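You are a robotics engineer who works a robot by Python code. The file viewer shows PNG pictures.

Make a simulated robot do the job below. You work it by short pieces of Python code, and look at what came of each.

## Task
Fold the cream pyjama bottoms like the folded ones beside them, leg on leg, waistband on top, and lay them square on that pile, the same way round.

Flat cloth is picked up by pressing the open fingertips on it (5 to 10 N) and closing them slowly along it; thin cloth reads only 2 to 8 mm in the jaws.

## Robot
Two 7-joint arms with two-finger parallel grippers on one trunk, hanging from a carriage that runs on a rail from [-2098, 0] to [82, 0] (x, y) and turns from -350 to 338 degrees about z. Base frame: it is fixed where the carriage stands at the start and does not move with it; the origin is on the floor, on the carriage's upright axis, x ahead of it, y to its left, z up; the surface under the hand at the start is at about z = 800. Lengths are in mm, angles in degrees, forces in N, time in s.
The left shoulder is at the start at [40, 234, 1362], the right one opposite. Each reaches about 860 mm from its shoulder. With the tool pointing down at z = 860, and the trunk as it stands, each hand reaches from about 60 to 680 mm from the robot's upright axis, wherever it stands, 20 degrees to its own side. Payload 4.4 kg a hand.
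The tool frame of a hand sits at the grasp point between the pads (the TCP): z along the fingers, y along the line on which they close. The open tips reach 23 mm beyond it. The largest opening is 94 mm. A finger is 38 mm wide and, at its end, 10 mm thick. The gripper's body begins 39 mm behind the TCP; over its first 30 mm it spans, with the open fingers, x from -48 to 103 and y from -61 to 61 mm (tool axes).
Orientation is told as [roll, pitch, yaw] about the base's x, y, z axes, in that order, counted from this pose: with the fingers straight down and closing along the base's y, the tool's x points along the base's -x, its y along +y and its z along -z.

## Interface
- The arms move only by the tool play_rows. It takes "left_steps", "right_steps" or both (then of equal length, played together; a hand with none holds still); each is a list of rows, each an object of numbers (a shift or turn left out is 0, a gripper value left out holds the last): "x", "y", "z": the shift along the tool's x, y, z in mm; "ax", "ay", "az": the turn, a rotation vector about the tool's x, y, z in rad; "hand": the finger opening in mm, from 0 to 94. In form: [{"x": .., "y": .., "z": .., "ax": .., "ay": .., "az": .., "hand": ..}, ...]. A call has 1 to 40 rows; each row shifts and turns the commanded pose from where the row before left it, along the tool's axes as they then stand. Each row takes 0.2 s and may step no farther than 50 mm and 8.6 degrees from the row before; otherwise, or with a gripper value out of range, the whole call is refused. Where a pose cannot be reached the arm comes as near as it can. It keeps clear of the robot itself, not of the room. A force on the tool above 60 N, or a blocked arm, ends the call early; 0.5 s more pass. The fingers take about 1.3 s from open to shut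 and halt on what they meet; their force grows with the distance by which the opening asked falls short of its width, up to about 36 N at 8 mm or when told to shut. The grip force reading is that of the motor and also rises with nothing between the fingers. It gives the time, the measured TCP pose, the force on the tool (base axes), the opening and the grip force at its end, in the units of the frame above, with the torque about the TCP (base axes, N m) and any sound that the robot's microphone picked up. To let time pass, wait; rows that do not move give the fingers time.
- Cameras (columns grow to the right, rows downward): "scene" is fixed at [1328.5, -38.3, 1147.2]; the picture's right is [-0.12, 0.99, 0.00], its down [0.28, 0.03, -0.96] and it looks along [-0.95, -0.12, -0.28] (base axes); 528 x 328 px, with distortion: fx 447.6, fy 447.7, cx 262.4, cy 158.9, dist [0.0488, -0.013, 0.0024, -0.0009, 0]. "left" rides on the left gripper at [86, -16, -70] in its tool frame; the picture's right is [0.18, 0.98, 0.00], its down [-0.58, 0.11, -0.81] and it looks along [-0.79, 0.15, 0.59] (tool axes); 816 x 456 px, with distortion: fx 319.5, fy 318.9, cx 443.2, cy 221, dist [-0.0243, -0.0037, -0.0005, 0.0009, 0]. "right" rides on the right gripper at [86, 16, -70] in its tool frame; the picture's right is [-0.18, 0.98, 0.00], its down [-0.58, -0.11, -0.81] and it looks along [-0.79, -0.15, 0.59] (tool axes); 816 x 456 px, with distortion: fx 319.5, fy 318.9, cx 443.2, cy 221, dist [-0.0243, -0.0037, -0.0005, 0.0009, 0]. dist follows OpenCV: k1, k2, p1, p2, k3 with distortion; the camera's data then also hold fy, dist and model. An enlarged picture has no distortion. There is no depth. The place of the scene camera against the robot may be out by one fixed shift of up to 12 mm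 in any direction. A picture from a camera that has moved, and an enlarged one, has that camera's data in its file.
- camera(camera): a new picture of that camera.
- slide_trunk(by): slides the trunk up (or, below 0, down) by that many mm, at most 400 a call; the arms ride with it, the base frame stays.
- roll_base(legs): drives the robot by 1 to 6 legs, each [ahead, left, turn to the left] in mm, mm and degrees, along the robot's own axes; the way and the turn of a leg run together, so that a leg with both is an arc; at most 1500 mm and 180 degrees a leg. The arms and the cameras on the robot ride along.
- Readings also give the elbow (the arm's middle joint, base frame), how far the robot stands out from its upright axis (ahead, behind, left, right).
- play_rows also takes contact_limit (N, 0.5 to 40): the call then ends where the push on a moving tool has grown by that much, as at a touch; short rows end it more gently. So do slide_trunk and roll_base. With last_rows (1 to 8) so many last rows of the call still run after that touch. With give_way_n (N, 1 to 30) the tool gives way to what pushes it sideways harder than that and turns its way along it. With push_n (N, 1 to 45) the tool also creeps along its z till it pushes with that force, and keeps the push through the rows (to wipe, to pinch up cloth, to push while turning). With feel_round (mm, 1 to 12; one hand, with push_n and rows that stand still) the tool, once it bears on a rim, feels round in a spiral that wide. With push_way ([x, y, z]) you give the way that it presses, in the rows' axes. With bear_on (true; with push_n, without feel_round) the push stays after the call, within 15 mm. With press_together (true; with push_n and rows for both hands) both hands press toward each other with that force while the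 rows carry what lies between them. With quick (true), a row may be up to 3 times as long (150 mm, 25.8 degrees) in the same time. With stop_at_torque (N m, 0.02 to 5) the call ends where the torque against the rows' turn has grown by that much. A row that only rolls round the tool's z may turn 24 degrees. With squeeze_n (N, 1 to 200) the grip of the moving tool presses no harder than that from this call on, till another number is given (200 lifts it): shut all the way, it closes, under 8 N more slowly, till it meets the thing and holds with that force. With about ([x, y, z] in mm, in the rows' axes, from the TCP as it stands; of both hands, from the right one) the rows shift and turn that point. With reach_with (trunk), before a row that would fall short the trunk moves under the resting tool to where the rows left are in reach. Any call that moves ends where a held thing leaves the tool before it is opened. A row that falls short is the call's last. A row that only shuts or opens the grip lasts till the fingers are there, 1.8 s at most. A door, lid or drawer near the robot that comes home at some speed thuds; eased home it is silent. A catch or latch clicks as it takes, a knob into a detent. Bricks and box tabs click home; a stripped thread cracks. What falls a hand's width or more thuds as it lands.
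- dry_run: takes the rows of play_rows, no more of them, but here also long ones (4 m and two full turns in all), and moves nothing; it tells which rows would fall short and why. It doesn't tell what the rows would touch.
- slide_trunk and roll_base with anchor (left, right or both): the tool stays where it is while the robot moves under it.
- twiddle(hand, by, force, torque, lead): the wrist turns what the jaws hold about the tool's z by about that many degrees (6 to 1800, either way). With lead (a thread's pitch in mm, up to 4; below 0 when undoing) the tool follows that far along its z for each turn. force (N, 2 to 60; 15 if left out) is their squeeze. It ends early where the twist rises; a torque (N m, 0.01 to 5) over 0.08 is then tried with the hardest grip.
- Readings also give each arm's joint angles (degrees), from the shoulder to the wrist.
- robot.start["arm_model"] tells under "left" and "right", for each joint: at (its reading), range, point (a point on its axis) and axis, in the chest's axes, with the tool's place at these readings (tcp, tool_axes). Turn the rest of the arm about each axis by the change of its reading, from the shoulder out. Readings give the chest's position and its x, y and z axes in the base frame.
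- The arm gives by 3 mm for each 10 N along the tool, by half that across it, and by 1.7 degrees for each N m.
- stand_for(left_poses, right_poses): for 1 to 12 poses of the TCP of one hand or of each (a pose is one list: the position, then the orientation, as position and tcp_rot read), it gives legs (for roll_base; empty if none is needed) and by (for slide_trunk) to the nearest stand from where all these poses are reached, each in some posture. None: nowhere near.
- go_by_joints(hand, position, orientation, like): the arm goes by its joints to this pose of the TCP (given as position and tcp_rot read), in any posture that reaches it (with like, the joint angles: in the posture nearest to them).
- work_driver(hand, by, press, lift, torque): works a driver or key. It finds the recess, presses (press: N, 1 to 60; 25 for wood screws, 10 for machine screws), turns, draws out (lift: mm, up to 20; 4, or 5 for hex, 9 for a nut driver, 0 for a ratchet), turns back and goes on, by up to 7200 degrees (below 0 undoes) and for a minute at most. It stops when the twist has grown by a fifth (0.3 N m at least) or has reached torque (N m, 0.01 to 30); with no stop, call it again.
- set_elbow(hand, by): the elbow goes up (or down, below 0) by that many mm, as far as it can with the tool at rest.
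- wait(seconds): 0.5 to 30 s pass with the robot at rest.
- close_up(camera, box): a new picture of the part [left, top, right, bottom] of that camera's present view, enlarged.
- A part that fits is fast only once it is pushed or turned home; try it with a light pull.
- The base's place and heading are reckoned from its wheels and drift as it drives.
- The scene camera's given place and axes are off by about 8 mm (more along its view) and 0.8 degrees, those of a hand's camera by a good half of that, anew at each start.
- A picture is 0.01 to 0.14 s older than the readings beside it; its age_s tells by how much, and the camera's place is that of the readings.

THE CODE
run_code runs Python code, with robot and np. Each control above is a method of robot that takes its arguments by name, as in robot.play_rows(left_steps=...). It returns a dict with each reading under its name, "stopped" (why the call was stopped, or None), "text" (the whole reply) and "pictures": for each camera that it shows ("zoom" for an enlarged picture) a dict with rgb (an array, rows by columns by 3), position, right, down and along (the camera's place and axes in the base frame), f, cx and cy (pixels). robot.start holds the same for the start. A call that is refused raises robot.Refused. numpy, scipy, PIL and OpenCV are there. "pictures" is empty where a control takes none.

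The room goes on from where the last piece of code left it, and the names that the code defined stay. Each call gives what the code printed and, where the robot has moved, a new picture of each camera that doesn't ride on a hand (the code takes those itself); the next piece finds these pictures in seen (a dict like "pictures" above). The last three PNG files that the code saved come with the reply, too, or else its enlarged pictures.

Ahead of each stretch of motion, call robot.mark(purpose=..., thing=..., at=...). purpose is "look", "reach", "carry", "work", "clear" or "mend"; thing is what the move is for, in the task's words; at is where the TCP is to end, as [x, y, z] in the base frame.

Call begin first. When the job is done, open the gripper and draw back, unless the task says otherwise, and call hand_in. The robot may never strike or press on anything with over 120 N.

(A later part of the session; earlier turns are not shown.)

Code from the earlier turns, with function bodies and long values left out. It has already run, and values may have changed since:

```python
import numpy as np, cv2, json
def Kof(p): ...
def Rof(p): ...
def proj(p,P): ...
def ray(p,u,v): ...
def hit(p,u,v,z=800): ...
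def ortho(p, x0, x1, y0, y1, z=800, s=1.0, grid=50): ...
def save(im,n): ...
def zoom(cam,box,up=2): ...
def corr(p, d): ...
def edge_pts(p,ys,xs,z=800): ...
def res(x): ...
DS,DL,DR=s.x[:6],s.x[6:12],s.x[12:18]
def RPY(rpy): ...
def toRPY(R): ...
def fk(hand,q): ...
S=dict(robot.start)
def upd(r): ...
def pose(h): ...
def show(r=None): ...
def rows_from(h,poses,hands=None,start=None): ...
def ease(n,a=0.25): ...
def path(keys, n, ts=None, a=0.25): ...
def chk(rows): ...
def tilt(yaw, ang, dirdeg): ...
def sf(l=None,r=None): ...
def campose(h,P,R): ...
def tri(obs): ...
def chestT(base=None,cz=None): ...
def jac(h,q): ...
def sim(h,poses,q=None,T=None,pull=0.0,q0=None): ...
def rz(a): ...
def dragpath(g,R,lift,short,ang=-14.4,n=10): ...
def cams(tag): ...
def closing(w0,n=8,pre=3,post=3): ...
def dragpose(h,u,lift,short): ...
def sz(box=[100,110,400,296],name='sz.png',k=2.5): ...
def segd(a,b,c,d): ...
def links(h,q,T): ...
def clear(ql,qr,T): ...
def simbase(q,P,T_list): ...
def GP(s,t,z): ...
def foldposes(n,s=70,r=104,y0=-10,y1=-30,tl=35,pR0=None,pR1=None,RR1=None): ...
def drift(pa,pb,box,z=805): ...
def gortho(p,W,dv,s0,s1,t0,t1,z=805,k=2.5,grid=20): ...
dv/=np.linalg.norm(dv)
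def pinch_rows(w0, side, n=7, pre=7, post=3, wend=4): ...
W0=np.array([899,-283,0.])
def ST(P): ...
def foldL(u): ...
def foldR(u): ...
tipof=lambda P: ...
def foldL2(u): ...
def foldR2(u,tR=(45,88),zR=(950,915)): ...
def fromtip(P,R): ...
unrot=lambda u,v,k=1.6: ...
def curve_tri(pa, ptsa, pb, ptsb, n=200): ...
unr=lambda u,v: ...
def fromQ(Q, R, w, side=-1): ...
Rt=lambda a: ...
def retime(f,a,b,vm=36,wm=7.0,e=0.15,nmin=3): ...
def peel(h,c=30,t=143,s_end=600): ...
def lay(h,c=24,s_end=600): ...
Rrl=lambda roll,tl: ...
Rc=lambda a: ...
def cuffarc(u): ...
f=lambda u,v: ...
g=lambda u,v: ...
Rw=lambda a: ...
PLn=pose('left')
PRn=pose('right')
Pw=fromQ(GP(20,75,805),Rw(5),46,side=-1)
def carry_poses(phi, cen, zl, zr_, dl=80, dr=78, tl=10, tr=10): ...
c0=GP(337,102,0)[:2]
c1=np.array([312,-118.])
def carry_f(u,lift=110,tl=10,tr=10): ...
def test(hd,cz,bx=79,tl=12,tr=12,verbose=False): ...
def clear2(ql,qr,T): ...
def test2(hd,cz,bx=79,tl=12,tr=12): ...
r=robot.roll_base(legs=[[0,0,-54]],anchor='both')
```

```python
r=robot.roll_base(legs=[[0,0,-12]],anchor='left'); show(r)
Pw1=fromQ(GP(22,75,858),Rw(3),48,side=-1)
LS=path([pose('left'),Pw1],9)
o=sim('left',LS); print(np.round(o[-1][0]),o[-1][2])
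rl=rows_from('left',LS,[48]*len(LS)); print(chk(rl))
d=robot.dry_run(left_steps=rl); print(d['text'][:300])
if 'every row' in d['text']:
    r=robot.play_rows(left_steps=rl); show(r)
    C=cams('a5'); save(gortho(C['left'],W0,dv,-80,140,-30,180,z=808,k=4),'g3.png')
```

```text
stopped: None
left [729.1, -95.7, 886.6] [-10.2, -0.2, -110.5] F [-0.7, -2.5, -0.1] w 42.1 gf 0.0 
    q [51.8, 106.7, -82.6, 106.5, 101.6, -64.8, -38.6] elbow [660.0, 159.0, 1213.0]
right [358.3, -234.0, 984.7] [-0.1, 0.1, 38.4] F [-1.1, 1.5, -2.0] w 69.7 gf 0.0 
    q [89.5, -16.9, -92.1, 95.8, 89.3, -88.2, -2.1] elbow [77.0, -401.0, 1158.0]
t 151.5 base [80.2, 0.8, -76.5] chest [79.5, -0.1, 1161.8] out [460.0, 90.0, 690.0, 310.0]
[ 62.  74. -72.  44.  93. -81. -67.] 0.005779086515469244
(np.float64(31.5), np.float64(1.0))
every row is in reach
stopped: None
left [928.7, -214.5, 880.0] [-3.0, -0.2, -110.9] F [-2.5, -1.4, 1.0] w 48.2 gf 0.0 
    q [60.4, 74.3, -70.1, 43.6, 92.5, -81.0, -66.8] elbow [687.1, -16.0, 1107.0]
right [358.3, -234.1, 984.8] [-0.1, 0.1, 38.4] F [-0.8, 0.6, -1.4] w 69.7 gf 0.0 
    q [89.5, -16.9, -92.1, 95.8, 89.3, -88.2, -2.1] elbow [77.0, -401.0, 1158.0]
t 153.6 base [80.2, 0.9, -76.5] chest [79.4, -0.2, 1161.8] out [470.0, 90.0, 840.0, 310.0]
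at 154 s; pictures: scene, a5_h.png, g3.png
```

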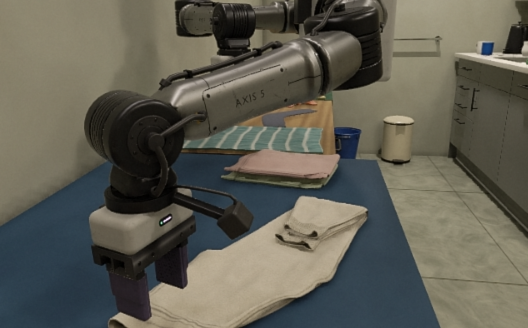

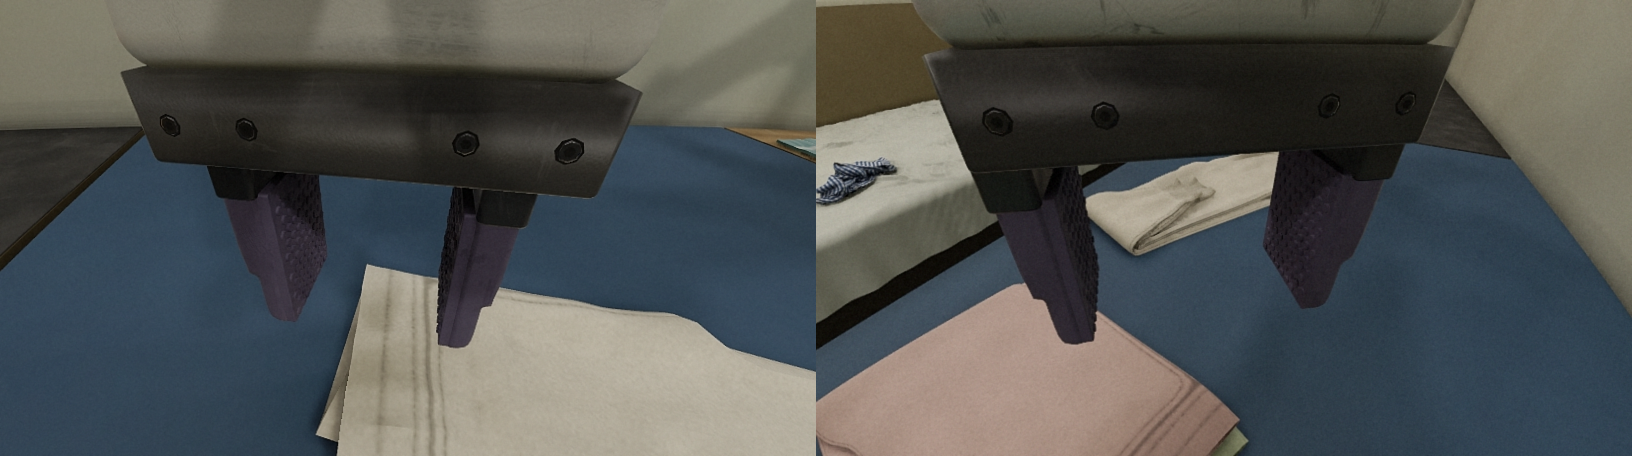

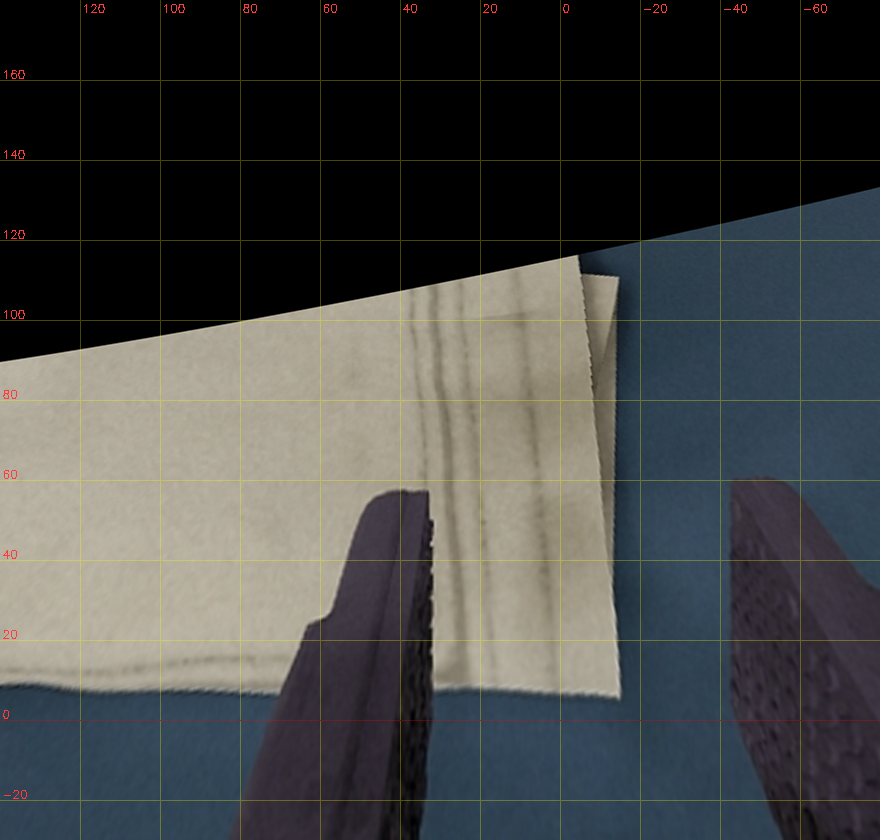

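```python
Ppre=fromQ(GP(22,73,812),Rw(5),48,side=-1)
rl=rows_from('left',path([pose('left'),Ppre],5)); print(chk(rl))
r=robot.play_rows(left_steps=rl); show(r)
r=robot.play_rows(left_steps=pinch_rows(48,-1,n=7,pre=6,post=5),push_n=7); show(r)
print(ST(tipof(pose('left'))),tipof(pose('left')))
C=cams('a6'); z=sz([60,228,260,328],'sz.png',2)
zl=corr(zoom('left',[360,0,540,180]),DL)
save(cv2.resize(zl['rgb'][::-1,::-1],None,fx=1.4,fy=1.4,interpolation=cv2.INTER_CUBIC),'g1.png')
```

```text
(np.float64(11.5), np.float64(0.5))
stopped: None
left [928.2, -216.1, 832.0] [-4.8, 0.1, -110.9] F [0.0, -0.7, 2.7] w 48.2 gf 0.1 
    q [56.9, 68.2, -69.6, 33.4, 93.9, -78.9, -72.0] elbow [678.0, -47.0, 1080.0]
right [358.2, -234.2, 984.8] [-0.1, 0.1, 38.4] F [-0.8, 1.3, -1.1] w 69.7 gf 0.1 
    q [89.5, -16.9, -92.1, 95.8, 89.3, -88.2, -2.1] elbow [77.0, -401.0, 1158.0]
t 155.1 base [80.2, 0.9, -76.5] chest [79.3, -0.3, 1161.8] out [470.0, 90.0, 840.0, 310.0]
stopped: None
left [909.0, -208.0, 829.7] [-4.8, 0.0, -110.8] F [4.5, -1.6, 6.7] w 8.3 gf 10.3 
    q [52.2, 74.0, -69.1, 46.4, 95.9, -76.2, -65.0] elbow [685.0, -10.0, 1090.0]
right [359.0, -234.3, 984.9] [-0.1, 0.1, 38.4] F [-0.8, 1.0, -1.2] w 69.7 gf 0.1 
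    q [89.5, -16.9, -92.1, 95.8, 89.3, -88.2, -2.1] elbow [77.0, -401.0, 1158.0]
t 159.2 base [80.2, 0.9, -76.5] chest [80.0, -0.3, 1161.8] out [460.0, 90.0, 820.0, 300.0]
[19.2  73.67] [ 907.2  -207.32  806.78]
at 159 s; pictures: scene, a6_h.png, sz.png, g1.png
```

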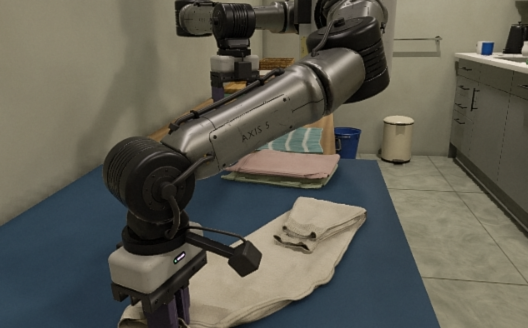

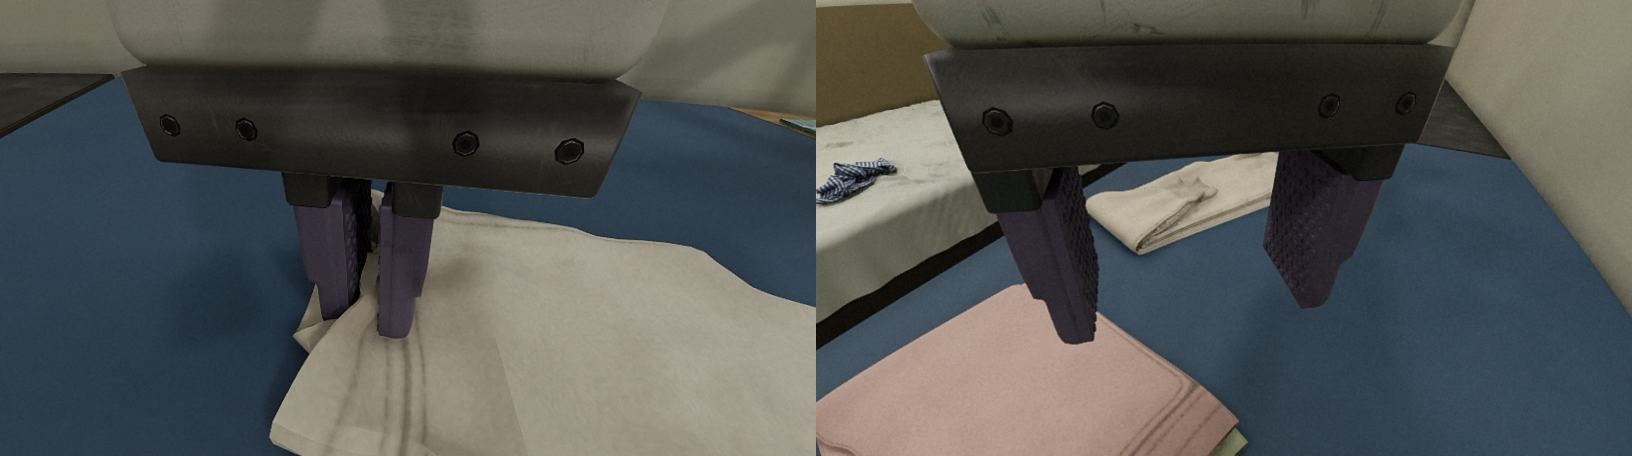

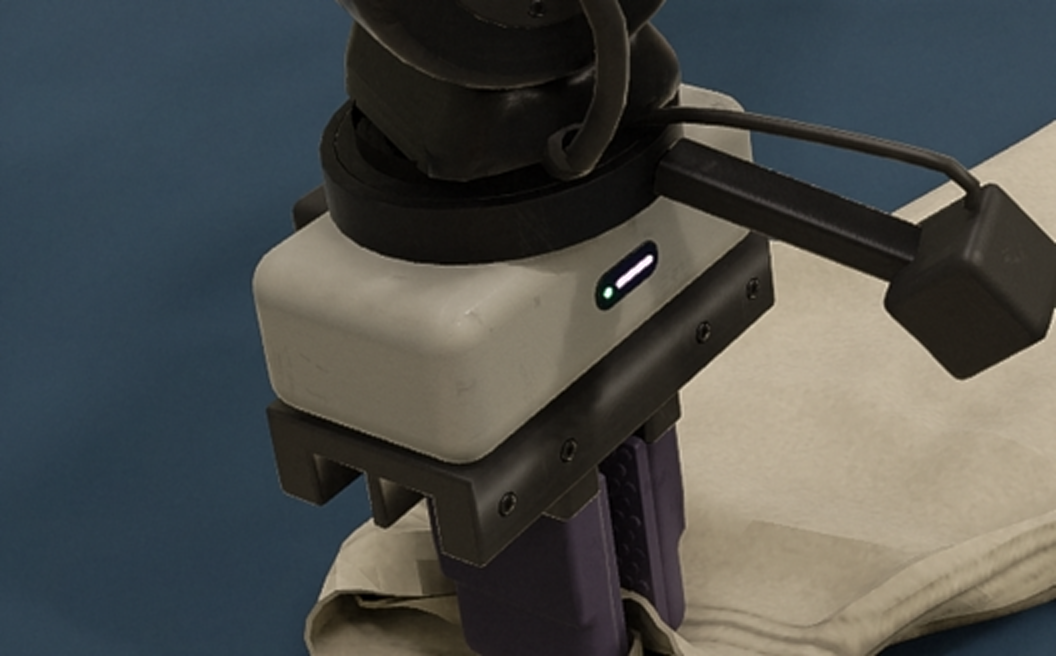

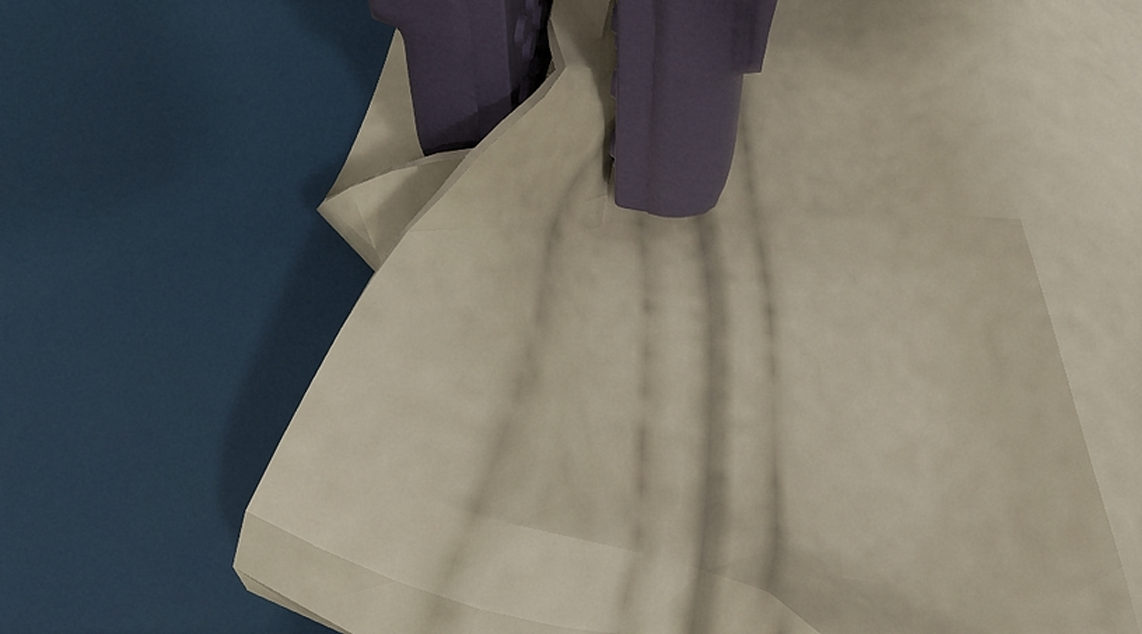

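```python
def waistarc(u):
    th=np.pi*u; r=209
    s=228-r*np.cos(th); z=807+r*0.88*np.sin(th)+25*u
    return fromtip(GP(s,74,z),Rw(5-25*min(1,u*1.1)))
robot.mark(purpose='work',thing='cream pyjama bottoms: fold the waistband over on top',at=[float(x) for x in waistarc(1)[0]])
keys=[pose('left')]+[fromtip(GP(s,74,zz),Rw(a)) for s,zz,a in [(22,830,5),(33,865,4)]]
LS=path(keys,6); rl=rows_from('left',LS); print(chk(rl))
r=robot.play_rows(left_steps=rl); show(r)
C=cams('a7'); z=sz([60,208,280,328],'sz.png',2.2)
zl=corr(zoom('left',[330,0,600,180]),DL)
save(cv2.resize(zl['rgb'][::-1,::-1],None,fx=1.4,fy=1.4,interpolation=cv2.INTER_CUBIC),'g1.png')
```

```text
(np.float64(12.2), np.float64(0.3))
stopped: None
left [894.6, -203.1, 886.4] [-4.3, 0.4, -111.3] F [0.0, -1.2, -2.4] w 7.3 gf 7.3 
    q [54.5, 81.1, -67.2, 59.0, 93.9, -80.6, -58.6] elbow [690.0, 26.0, 1122.0]
right [358.2, -234.1, 984.8] [-0.1, 0.1, 38.4] F [-0.6, 0.5, -1.0] w 69.7 gf 0.1 
    q [89.5, -16.9, -92.1, 95.8, 89.3, -88.2, -2.1] elbow [77.0, -401.0, 1158.0]
t 160.8 base [80.2, 0.9, -76.5] chest [79.4, 0.0, 1161.8] out [460.0, 90.0, 810.0, 310.0]
at 161 s; pictures: scene, a7_h.png, sz.png, g1.png
```

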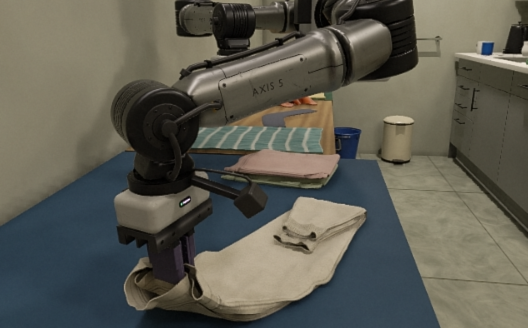

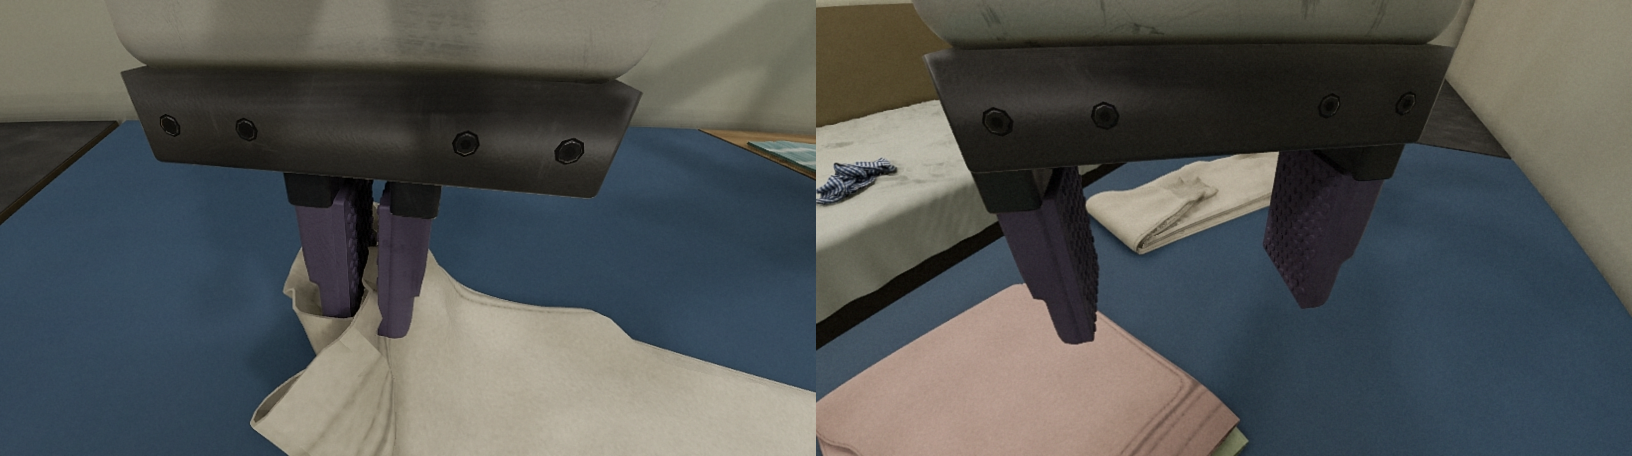

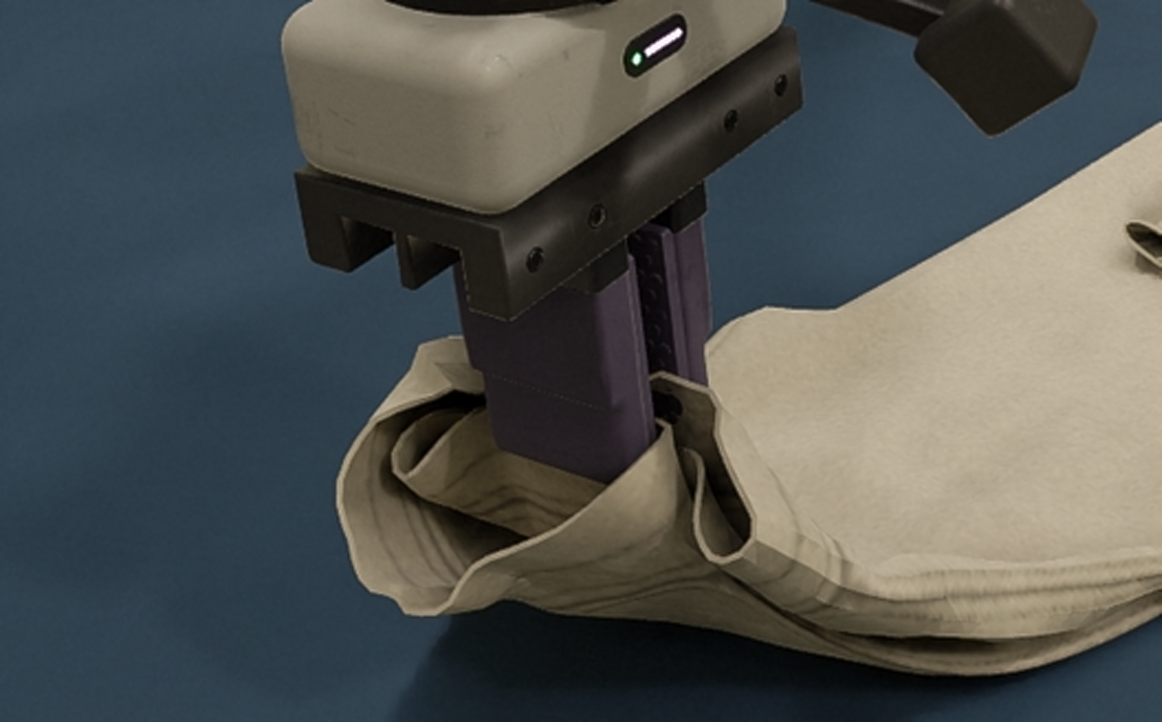

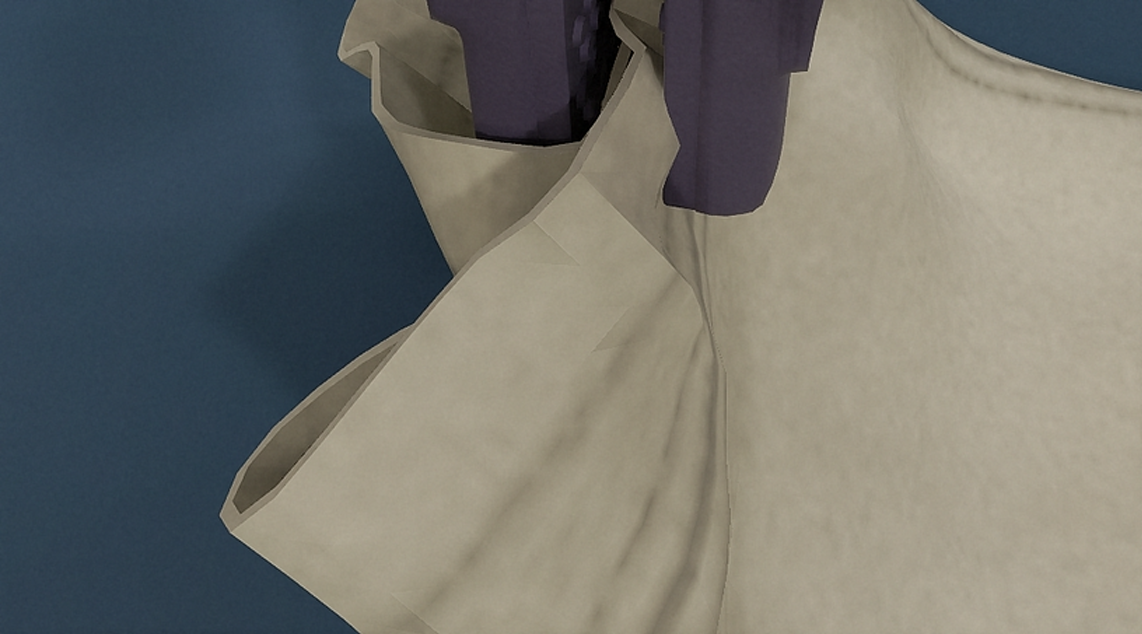

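```python
keys=[pose('left')]+[fromtip(GP(s,t,zz),Rw(a)) for s,t,zz,a in [(62,74,915,3),(110,75,958,1),(168,76,985,-2),(228,76,994,-5)]]
LS=path(keys,11); o=sim('left',LS); print(np.round(o[-1][0]),o[-1][2])
Ptop=LS[-1]; PRn=pose('right')
q={'left':o[-1][0],'right':np.array(S['right_joint angles'])}
Ts=[chestT((80,-76.5),zz) for zz in np.linspace(1161,1280,5)[1:]]+[chestT((80,h_),1280) for h_ in np.linspace(-76.5,-33,9)[1:]]
for T in Ts:
    oo={h:sim(h,[P],q=q[h],T=T)[-1] for h,P in (('left',Ptop),('right',PRn))}; q={h:oo[h][0] for h in oo}
    print(np.round(q['left']),round(oo['left'][2]),np.round(q['right']),np.round(oo['right'][1]),round(oo['right'][2]),clear(q['left'],q['right'],T))
keys2=[Ptop]+[fromtip(GP(s,t,zz),Rw(a)) for s,t,zz,a in [(290,76,985,-10),(350,76,955,-15),(400,75,905,-20),(428,75,860,-24),(438,75,835,-25)]]
L2=path(keys2,10); o2=sim('left',L2,q=q['left'],T=T)
for x in o2: print(np.round(x[0]),np.round(x[1]),round(x[2]),clear(x[0],q['right'],T))
```

```text
[ 59. 113. -66. 120.  93. -77. -25.] 2.5465129793615333e-05
[ 57. 112. -70. 120.  90. -73. -24.] 0 [ 87. -17. -95.  96.  87. -86.  -2.] [  78. -400. 1171.] 0 (257, 343)
[ 56. 111. -74. 120.  87. -69. -23.] 0 [ 85. -17. -98.  95.  84. -84.  -2.] [  78. -398. 1185.] 0 (263, 343)
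[ 55. 109. -78. 119.  84. -64. -21.] 0 [  82.  -17. -101.   93.   82.  -82.   -3.] [  79. -396. 1198.] 0 (273, 345)
[ 54. 107. -81. 118.  82. -60. -20.] 0 [  80.  -18. -104.   92.   80.  -80.   -3.] [  80. -392. 1211.] 0 (286, 347)
[ 54.  99. -76. 115.  80. -67. -20.] 0 [  80.  -13. -104.   95.   79.  -79.    1.] [  92. -411. 1213.] 0 (306, 356)
[ 56.  90. -73. 113.  78. -72. -20.] 0 [  81.   -8. -104.   99.   79.  -79.    5.] [ 105. -429. 1215.] 0 (326, 363)
[ 58.  81. -71. 109.  76. -78. -21.] 0 [  81.   -3. -104.  103.   78.  -79.    9.] [ 120. -447. 1216.] 0 (347, 368)
[ 60.  72. -70. 106.  74. -82. -23.] 0 [  82.    3. -104.  106.   78.  -79.   13.] [ 136. -463. 1218.] 0 (358, 372)
[ 63.  63. -71. 101.  73. -85. -25.] 0 [  82.    8. -105.  110.   77.  -78.   17.] [ 153. -478. 1220.] 0 (358, 375)
[ 65.  55. -71.  97.  71. -87. -27.] 0 [  82.   13. -105.  114.   76.  -78.   21.] [ 172. -492. 1221.] 0 (358, 375)
[ 67.  46. -72.  92.  70. -89. -30.] 0 [  82.   19. -105.  118.   75.  -78.   25.] [ 191. -504. 1223.] 0 (358, 375)
[ 69.  38. -74.  86.  69. -89. -33.] 0 [  82.   24. -106.  122.   74.  -78.   29.] [ 210. -515. 1224.] 0 (358, 375)
[ 68.  39. -74.  90.  68. -89. -30.] [ 601.  197. 1175.] 0 (346, 375)
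[ 67.  42. -74.  97.  66. -89. -25.] [ 599.  214. 1171.] 0 (322, 375)
[ 65.  44. -75. 106.  62. -88. -19.] [ 594.  232. 1165.] 0 (293, 375)
[ 62.  46. -77. 113.  57. -87. -14.] [ 589.  247. 1156.] 0 (269, 375)
[ 59.  47. -79. 118.  51. -87.  -9.] [ 582.  257. 1145.] 0 (250, 375)
[ 56.  48. -81. 121.  44. -86.  -4.] [ 574.  264. 1130.] 0 (236, 375)
[ 52.  48. -84. 123.  36. -85.  -1.] [ 565.  269. 1114.] 0 (228, 375)
[ 49.  47. -87. 123.  28. -84.   3.] [ 555.  272. 1097.] 0 (223, 375)
[ 46.  46. -88. 122.  23. -83.   5.] [ 547.  273. 1084.] 0 (222, 375)
[ 45.  46. -89. 121.  21. -82.   5.] [ 543.  273. 1079.] 0 (222, 375)
at 161 s; pictures: none, as the robot has not moved
```

```python
for tgt,yaw,cz in [((368,-222,905),45,1280),((372,-215,915),50,1280),((372,-215,915),50,1295),((365,-215,900),50,1280)]:
    PR1=(np.array(tgt,float),RPY([0,0,yaw]))
    q={'left':o[-1][0],'right':sim('right',path([pose('right'),PR1],6))[-1][0]}; q0=q['right'].copy(); mn=1e9
    Ts=[chestT((80,-76.5),zz) for zz in np.linspace(1161,cz,5)[1:]]+[chestT((80,h_),cz) for h_ in np.linspace(-76.5,-34,9)[1:]]
    for T in Ts:
        oo={h:sim(h,[P],q=q[h],T=T)[-1] for h,P in (('left',Ptop),('right',PR1))}; q={h:oo[h][0] for h in oo}; mn=min(mn,q['right'][1])
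    o2=sim('left',L2,q=q['left'],T=T)
    print(tgt,cz,np.round(q0),'min q2',round(mn,1),'elbow',np.round(oo['right'][1]),'clear',min(clear(x[0],q['right'],T)[0] for x in o2))
```

```text
(368, -222, 905) 1280 [  83.  -20. -100.   92.   83.  -82.   -9.] min q2 -20.9 elbow [ 222. -490. 1185.] clear 207
(372, -215, 915) 1280 [ 84. -21. -99.  92.  84. -83. -13.] min q2 -21.9 elbow [ 229. -486. 1191.] clear 199
(372, -215, 915) 1295 [ 84. -21. -99.  92.  84. -83. -13.] min q2 -22.1 elbow [ 229. -483. 1198.] clear 199
(365, -215, 900) 1280 [  83.  -20. -101.   93.   83.  -82.  -12.] min q2 -21.2 elbow [ 226. -485. 1182.] clear 201
at 161 s; pictures: none, as the robot has not moved
```

```python
PR1=(np.array([368,-218,912.]),RPY([0,0,44]))
RS=path([pose('right'),PR1],len(LS))
rl=rows_from('left',LS); rr=rows_from('right',RS); print(chk(rl),chk(rr))
d=robot.dry_run(left_steps=rl,right_steps=rr); print(d['text'][:300])
if 'every row' in d['text']:
    r=robot.play_rows(left_steps=rl,right_steps=rr); show(r)
    C=cams('a8'); z=sz([140,60,420,328],'sz.png',2.2)
```

```text
(np.float64(28.4), np.float64(1.3)) (np.float64(8.3), np.float64(0.6))
every row is in reach
stopped: None
left [711.2, -129.2, 1016.0] [5.3, -0.4, -110.9] F [1.0, 0.4, 0.9] w 7.0 gf 6.0 
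    q [58.5, 113.3, -66.5, 120.1, 92.8, -76.4, -24.8] elbow [639.0, 193.0, 1234.9]
right [368.5, -218.2, 911.6] [0.0, 0.2, 43.7] F [-0.9, 0.5, 0.1] w 69.7 gf 0.1 
    q [83.2, -19.9, -99.4, 92.5, 83.3, -83.4, -6.9] elbow [92.0, -387.0, 1115.0]
t 163.5 base [80.2, 0.9, -76.5] chest [79.4, -0.1, 1161.0] out [450.0, 120.0, 660.0, 310.0]
at 164 s; pictures: scene, a8_h.png, sz.png
```

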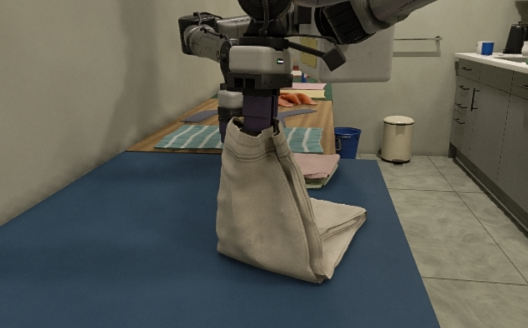

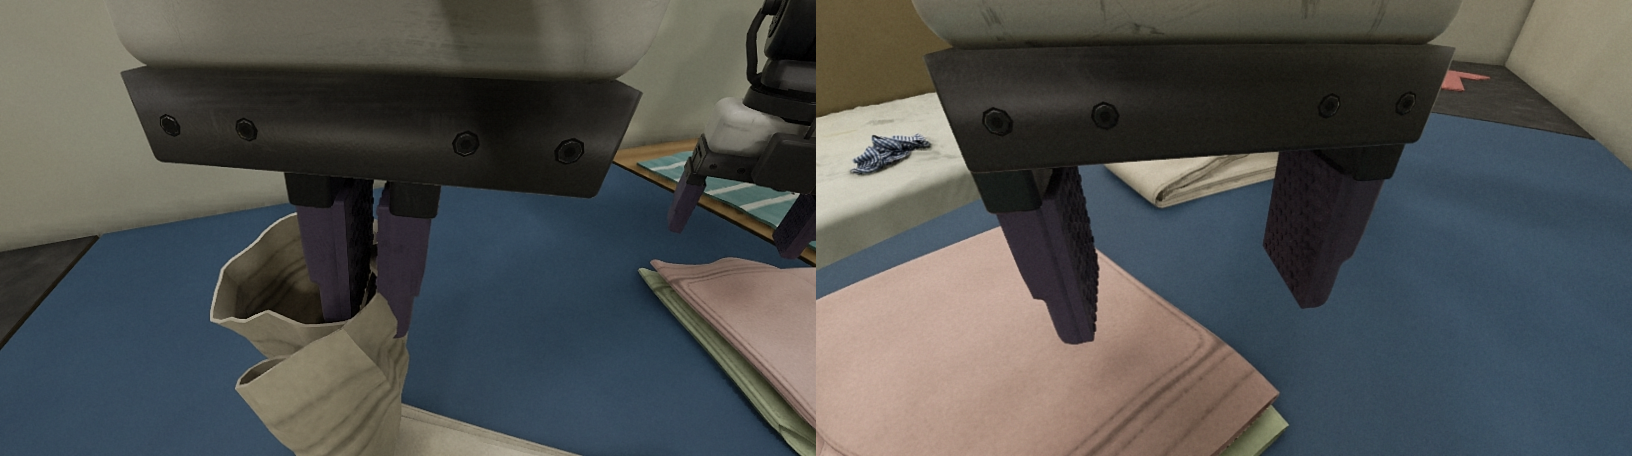

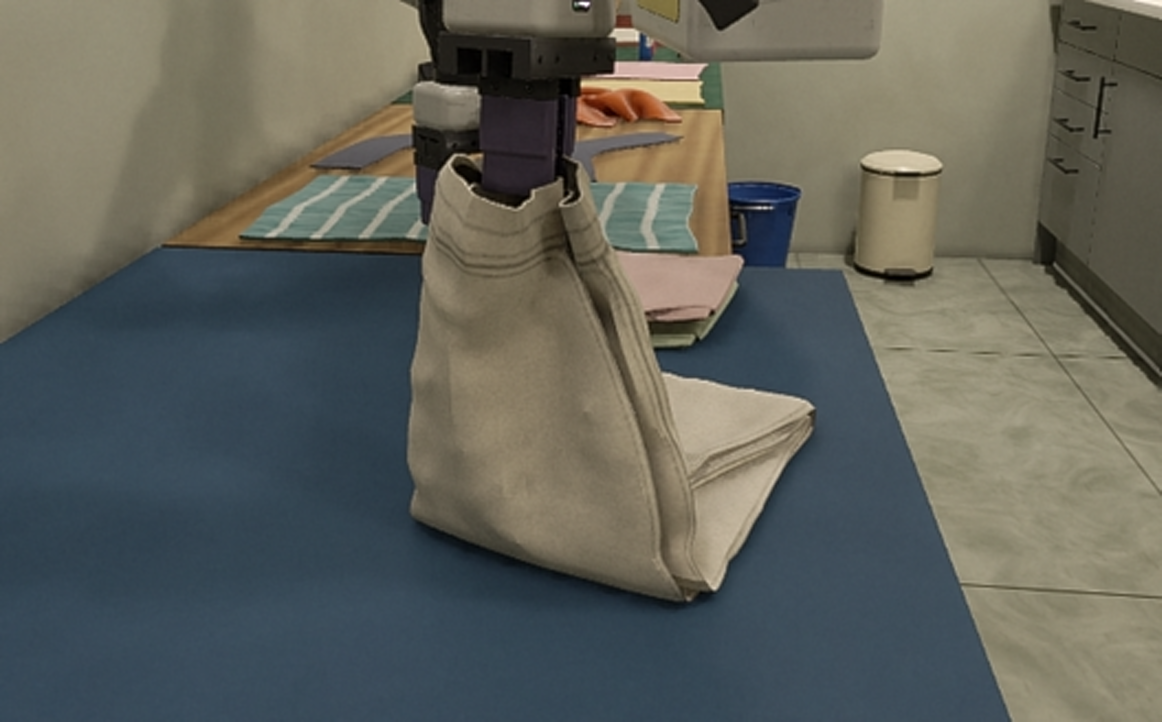

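```python
r=robot.camera(camera='scene'); print(r['text'][:900])
show()
z=sz([140,60,420,328],'sz.png',2.0)
```

```text
taken
left [711.2, -129.2, 1016.0] [5.3, -0.4, -110.9] F [1.0, 0.4, 0.9] w 7.0 gf 6.0 
    q [58.5, 113.3, -66.5, 120.1, 92.8, -76.4, -24.8] elbow [639.0, 193.0, 1234.9]
right [368.5, -218.2, 911.6] [0.0, 0.2, 43.7] F [-0.9, 0.5, 0.1] w 69.7 gf 0.1 
    q [83.2, -19.9, -99.4, 92.5, 83.3, -83.4, -6.9] elbow [92.0, -387.0, 1115.0]
t 163.5 base [80.2, 0.9, -76.5] chest [79.4, -0.1, 1161.0] out [450.0, 120.0, 660.0, 310.0]
at 164 s; pictures: sz.png
```

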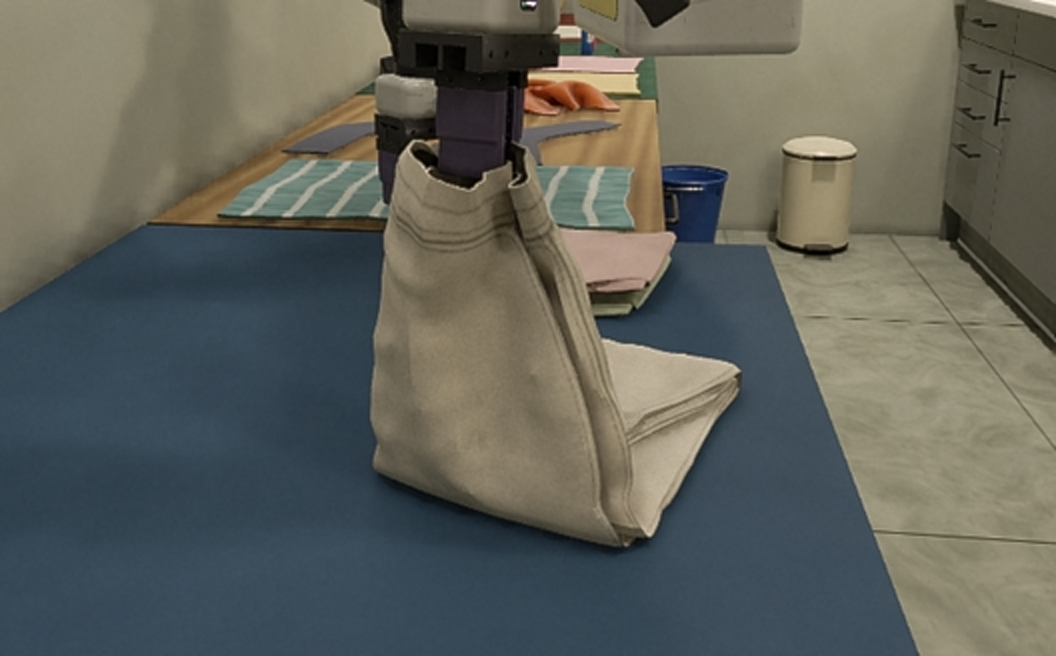

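```python
robot.mark(purpose='work',thing='cream pyjama bottoms: fold the waistband over on top',at=[float(x) for x in L2[-1][0]])
r=robot.slide_trunk(by=120,anchor='both'); show(r)
if r['stopped'] is None:
    r=robot.roll_base(legs=[[0,0,36]],anchor='both'); show(r)
C=cams('a9'); z=sz([140,60,420,328],'sz.png',2.0)
```

```text
stopped: None
left [711.3, -129.7, 1015.2] [5.2, -0.3, -110.9] F [-1.2, -0.4, 0.1] w 7.0 gf 5.6 
    q [54.6, 106.9, -82.4, 117.4, 81.1, -59.8, -19.7] elbow [659.0, 162.0, 1331.0]
right [368.1, -218.1, 911.0] [0.1, 0.2, 43.7] F [-0.6, -0.4, -0.7] w 69.7 gf 0.0 
    q [72.7, -21.3, -111.4, 84.1, 75.0, -74.1, -9.7] elbow [94.0, -367.0, 1171.0]
t 166.7 base [80.2, 0.9, -76.5] chest [79.5, -0.1, 1281.9] out [430.0, 100.0, 660.0, 310.0]
stopped: None
left [711.3, -131.1, 1015.8] [4.9, -0.2, -111.2] F [1.2, 1.0, 0.6] w 7.0 gf 5.8 
    q [67.5, 49.7, -74.0, 93.3, 71.4, -86.8, -28.8] elbow [624.0, 193.0, 1189.0]
right [367.5, -219.0, 912.0] [0.0, -0.1, 43.8] F [-0.2, 1.6, -0.9] w 69.7 gf 0.0 
    q [76.7, 12.0, -111.6, 108.8, 68.9, -71.9, 18.2] elbow [198.0, -476.0, 1185.0]
t 172.2 base [80.1, 1.4, -40.7] chest [79.4, -0.1, 1281.7] out [620.0, 90.0, 580.0, 350.0]
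at 173 s; pictures: scene, a9_h.png, sz.png
```

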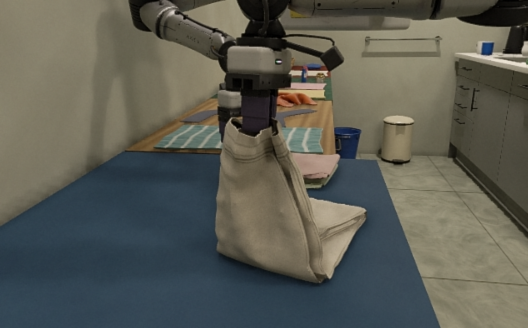

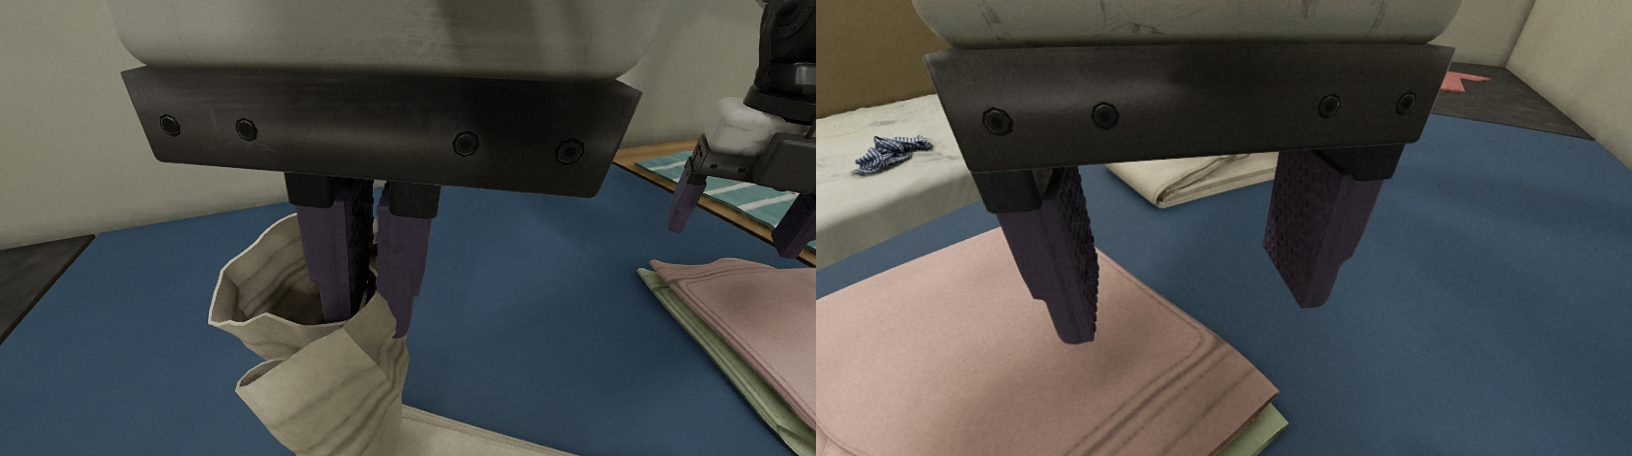

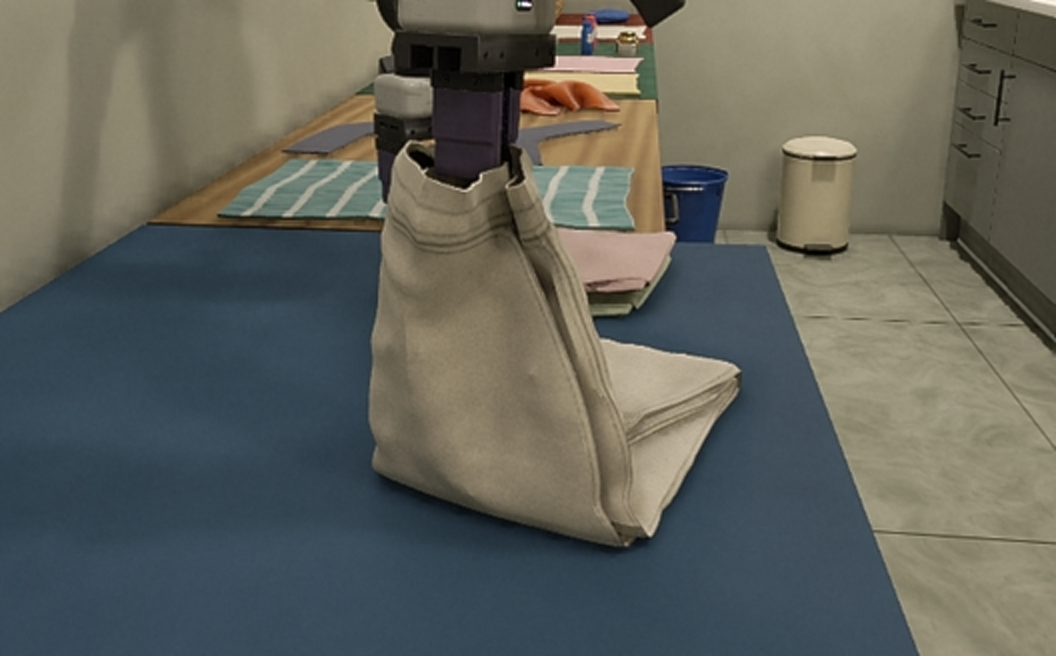

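```python
PLn=pose('left'); PRn=pose('right')
for hd,cz in [(-36,1282),(-33,1282),(-30,1282),(-27,1282),(-30,1250)]:
    q={'left':np.array(S['left_joint angles']),'right':np.array(S['right_joint angles'])}
    for h_,z_ in zip(np.linspace(-40.7,hd,4)[1:],np.linspace(1282,cz,4)[1:]):
        T=chestT((79.5,h_),z_)
        oo={h:sim(h,[P],q=q[h],T=T)[-1] for h,P in (('left',PLn),('right',PRn))}; q={h:oo[h][0] for h in oo}
    print(hd,cz,'wait elbow',np.round(oo['right'][1]))
    for tl_,tr_ in [(10,15),(15,30),(20,40)]:
        L0=fromtip(GP(250,105,808),tilt(-111,tl_,159)); R0=fromtip(GP(418,100,812),tilt(69,tr_,-21))
        a=sim('left',path([PLn,L0],5),q=q['left'],T=T)[-1]; b=sim('right',path([PRn,R0],6),q=q['right'],T=T)[-1]
        print('   ',tl_,tr_,np.round(a[0]),round(a[2]),np.round(b[0]),round(b[2]),np.round(b[1]),clear2(a[0],b[0],T)[1:,1:].ravel())
```

```text
-36 1282 wait elbow [ 215. -485. 1187.]
    10 15 [ 56.  35. -78.  64.  76. -78. -47.] 0 [  66.  -22. -117.   63.   60.  -63.   -4.] 0 [ 317. -255. 1133.] [176 176 244 178]
Traceback (most recent call last):
  File "code95", line 9, in <module>
    L0=fromtip(GP(250,105,808),tilt(-111,tl_,159)); R0=fromtip(GP(418,100,812),tilt(69,tr_,-21))
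                               ~~~~^^^^^^^^^^^^^^
  File "code7", line 42, in tilt
    return Rot.from_rotvec(ax*np.radians(ang)).as_matrix()@RPY([0,0,yaw])
                                                           ~~~^^^^^^^^^^^
  File "code6", line 7, in RPY
    def RPY(rpy): return Rot.from_euler('xyz',rpy,degrees=True).as_matrix()@R0
                         ~~~~~~~~~~~~~~~~~~~~~~~~~~~~~~~~~~~~~~~~~~~~~~~~~~^~~
ValueError: setting an array element with a sequence. The requested array has an inhomogeneous shape after 2 dimensions. The detected shape was (2, 3) + inhomogeneous part.
at 173 s; pictures: none, as the robot has not moved
```

```python
R0=np.diag([-1.,1.,-1.])
PLn=pose('left'); PRn=pose('right')
print(np.round(PLn[1],2), np.round(fk('left',np.array(S['left_joint angles']))[1],2) if False else '', np.round(chestT()[1]@fk('left',np.array(S['left_joint angles']))[1],2))
for hd,cz in [(-36,1282),(-33,1282),(-30,1282),(-27,1282),(-30,1250)]:
    q={'left':np.array(S['left_joint angles']),'right':np.array(S['right_joint angles'])}
    for h_,z_ in zip(np.linspace(-40.7,hd,4)[1:],np.linspace(1282,cz,4)[1:]):
        T=chestT((79.5,h_),z_)
        oo={h:sim(h,[P],q=q[h],T=T)[-1] for h,P in (('left',PLn),('right',PRn))}; q={h:oo[h][0] for h in oo}
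    print(hd,cz,'wait elbow',np.round(oo['right'][1]))
    for tl_,tr_ in [(10,15),(15,30),(20,40)]:
        La=fromtip(GP(250,105,808),tilt(-111,tl_,159)); Ra=fromtip(GP(418,100,812),tilt(69,tr_,-21))
        a=sim('left',path([PLn,La],5),q=q['left'],T=T)[-1]; b=sim('right',path([PRn,Ra],6),q=q['right'],T=T)[-1]
        print('   ',tl_,tr_,np.round(a[0]),round(a[2]),np.round(b[0]),round(b[2]),np.round(b[1]),clear2(a[0],b[0],T)[1:,1:].ravel())
```

```text
[[ 0.36  0.93  0.08]
 [ 0.93 -0.36 -0.03]
 [-0.    0.09 -1.  ]]  [[ 0.36  0.93  0.08]
 [ 0.93 -0.36 -0.03]
 [-0.    0.09 -1.  ]]
-36 1282 wait elbow [ 215. -485. 1187.]
    10 15 [ 56.  35. -78.  64.  76. -78. -47.] 0 [  66.  -22. -117.   63.   60.  -63.   -4.] 0 [ 317. -255. 1133.] [176 176 244 178]
    15 30 [ 57.  32. -78.  58.  79. -82. -51.] 0 [  66.  -22. -122.   70.   42.  -65.   13.] 0 [ 316. -256. 1131.] [213 213 294 186]
    20 40 [ 58.  30. -78.  51.  82. -86. -55.] 0 [  65.  -23. -126.   72.   30.  -68.   22.] 0 [ 314. -250. 1125.] [234 234 319 191]
-33 1282 wait elbow [ 226. -491. 1188.]
    10 15 [ 57.  30. -79.  60.  75. -79. -49.] 0 [  67.  -19. -117.   66.   60.  -64.   -1.] 0 [ 328. -263. 1135.] [169 169 244 178]
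    15 30 [ 58.  27. -78.  54.  79. -83. -53.] 0 [  67.  -20. -122.   72.   41.  -66.   15.] 0 [ 328. -262. 1133.] [204 204 294 186]
    20 40 [ 59.  24. -78.  46.  81. -86. -58.] 0 [  66.  -21. -126.   74.   30.  -70.   24.] 0 [ 326. -254. 1127.] [224 224 320 191]
-30 1282 wait elbow [ 238. -496. 1189.]
    10 15 [ 59.  25. -79.  56.  75. -79. -51.] 0 [  68.  -16. -116.   69.   59.  -64.    1.] 0 [ 340. -270. 1136.] [162 162 244 178]
    15 30 [ 59.  22. -79.  48.  78. -83. -56.] 0 [  68.  -17. -122.   75.   41.  -67.   17.] 0 [ 340. -267. 1134.] [195 195 294 186]
    20 40 [ 60.  18. -79.  40.  81. -87. -61.] 0 [  67.  -18. -125.   76.   30.  -71.   26.] 0 [ 338. -258. 1128.] [213 213 320 191]
-27 1282 wait elbow [ 249. -501. 1190.]
    10 15 [ 60.  20. -80.  51.  74. -80. -54.] 0 [  69.  -13. -116.   71.   59.  -65.    4.] 0 [ 352. -276. 1138.] [154 154 244 178]
    15 30 [ 60.  17. -79.  43.  77. -83. -59.] 0 [  68.  -14. -121.   77.   41.  -68.   19.] 0 [ 352. -271. 1135.] [184 184 294 186]
    20 40 [ 61.  12. -79.  31.  80. -87. -65.] 0 [  67.  -15. -125.   78.   30.  -73.   28.] 0 [ 350. -262. 1129.] [200 200 320 191]
-30 1250 wait elbow [ 238. -502. 1176.]
    10 15 [ 60.  28. -79.  61.  75. -83. -49.] 0 [  71.  -15. -115.   73.   61.  -67.    3.] 0 [ 347. -280. 1125.] [165 165 244 178]
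    15 30 [ 61.  25. -78.  55.  79. -86. -53.] 0 [  72.  -16. -120.   79.   43.  -70.   18.] 0 [ 347. -276. 1124.] [197 197 294 186]
    20 40 [ 62.  22. -78.  47.  81. -90. -57.] 0 [  71.  -17. -124.   81.   33.  -74.   26.] 0 [ 347. -267. 1120.] [215 215 320 191]
at 173 s; pictures: none, as the robot has not moved
```

```python
r=robot.roll_base(legs=[[0,0,7.5]],anchor='both'); show(r)
keys2=[pose('left')]+[fromtip(GP(s,t,zz),Rw(a)) for s,t,zz,a in [(290,75,987,-11),(348,75,960,-17),(396,74,915,-23),(424,74,875,-28),(436,74,848,-30)]]
L2=path(keys2,15); rl=rows_from('left',L2); print(chk(rl))
o2=sim('left',L2); print([clear(x[0],np.array(S['right_joint angles']),chestT())[0] for x in o2], np.round(o2[-1][0]))
d=robot.dry_run(left_steps=rl); print(d['text'][:300])
if 'every row' in d['text']:
    r=robot.play_rows(left_steps=rl); show(r)
    C=cams('b0'); z=sz([180,140,420,290],'sz.png',2.2)
    zr=corr(zoom('right',[300,200,600,330]),DR)
    save(cv2.resize(zr['rgb'][::-1,::-1],None,fx=1.6,fy=1.6,interpolation=cv2.INTER_CUBIC),'g2.png')
```

```text
stopped: None
left [711.1, -130.9, 1015.4] [4.8, 0.0, -111.3] F [0.3, 0.3, -0.2] w 7.0 gf 5.2 
    q [69.6, 38.2, -74.8, 85.5, 70.0, -88.2, -33.1] elbow [603.0, 187.0, 1180.0]
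right [367.2, -219.6, 911.9] [0.0, -0.2, 43.9] F [-0.9, 0.2, 0.0] w 69.7 gf 0.2 
    q [76.5, 19.6, -112.0, 114.1, 66.5, -71.9, 23.8] elbow [224.0, -492.0, 1186.0]
t 178.7 base [77.5, -0.8, -32.8] chest [79.3, -0.1, 1281.7] out [650.0, 90.0, 520.0, 400.0]
(np.float64(23.3), np.float64(2.2))
[345, 333, 316, 297, 279, 261, 245, 232, 220, 212, 207, 205, 204, 204, 204] [ 46.  46. -91. 123.  15. -84.   8.]
every row is in reach
stopped: None
left [507.1, -55.6, 867.5] [30.0, -0.2, -111.1] F [2.3, -0.4, 2.8] w 6.7 gf 5.1 
    q [45.0, 45.9, -90.5, 123.4, 15.2, -83.6, 7.6] elbow [543.0, 272.0, 1082.0]
right [367.1, -219.4, 911.8] [0.0, -0.2, 43.9] F [-0.1, -1.3, 0.0] w 69.7 gf 0.1 
    q [76.5, 19.6, -112.0, 114.1, 66.5, -71.9, 23.8] elbow [224.0, -492.0, 1186.0]
t 182.4 base [77.5, -0.8, -32.8] chest [79.3, 0.0, 1281.7] out [460.0, 90.0, 550.0, 400.0]
at 182 s; pictures: scene, b0_h.png, sz.png, g2.png
```

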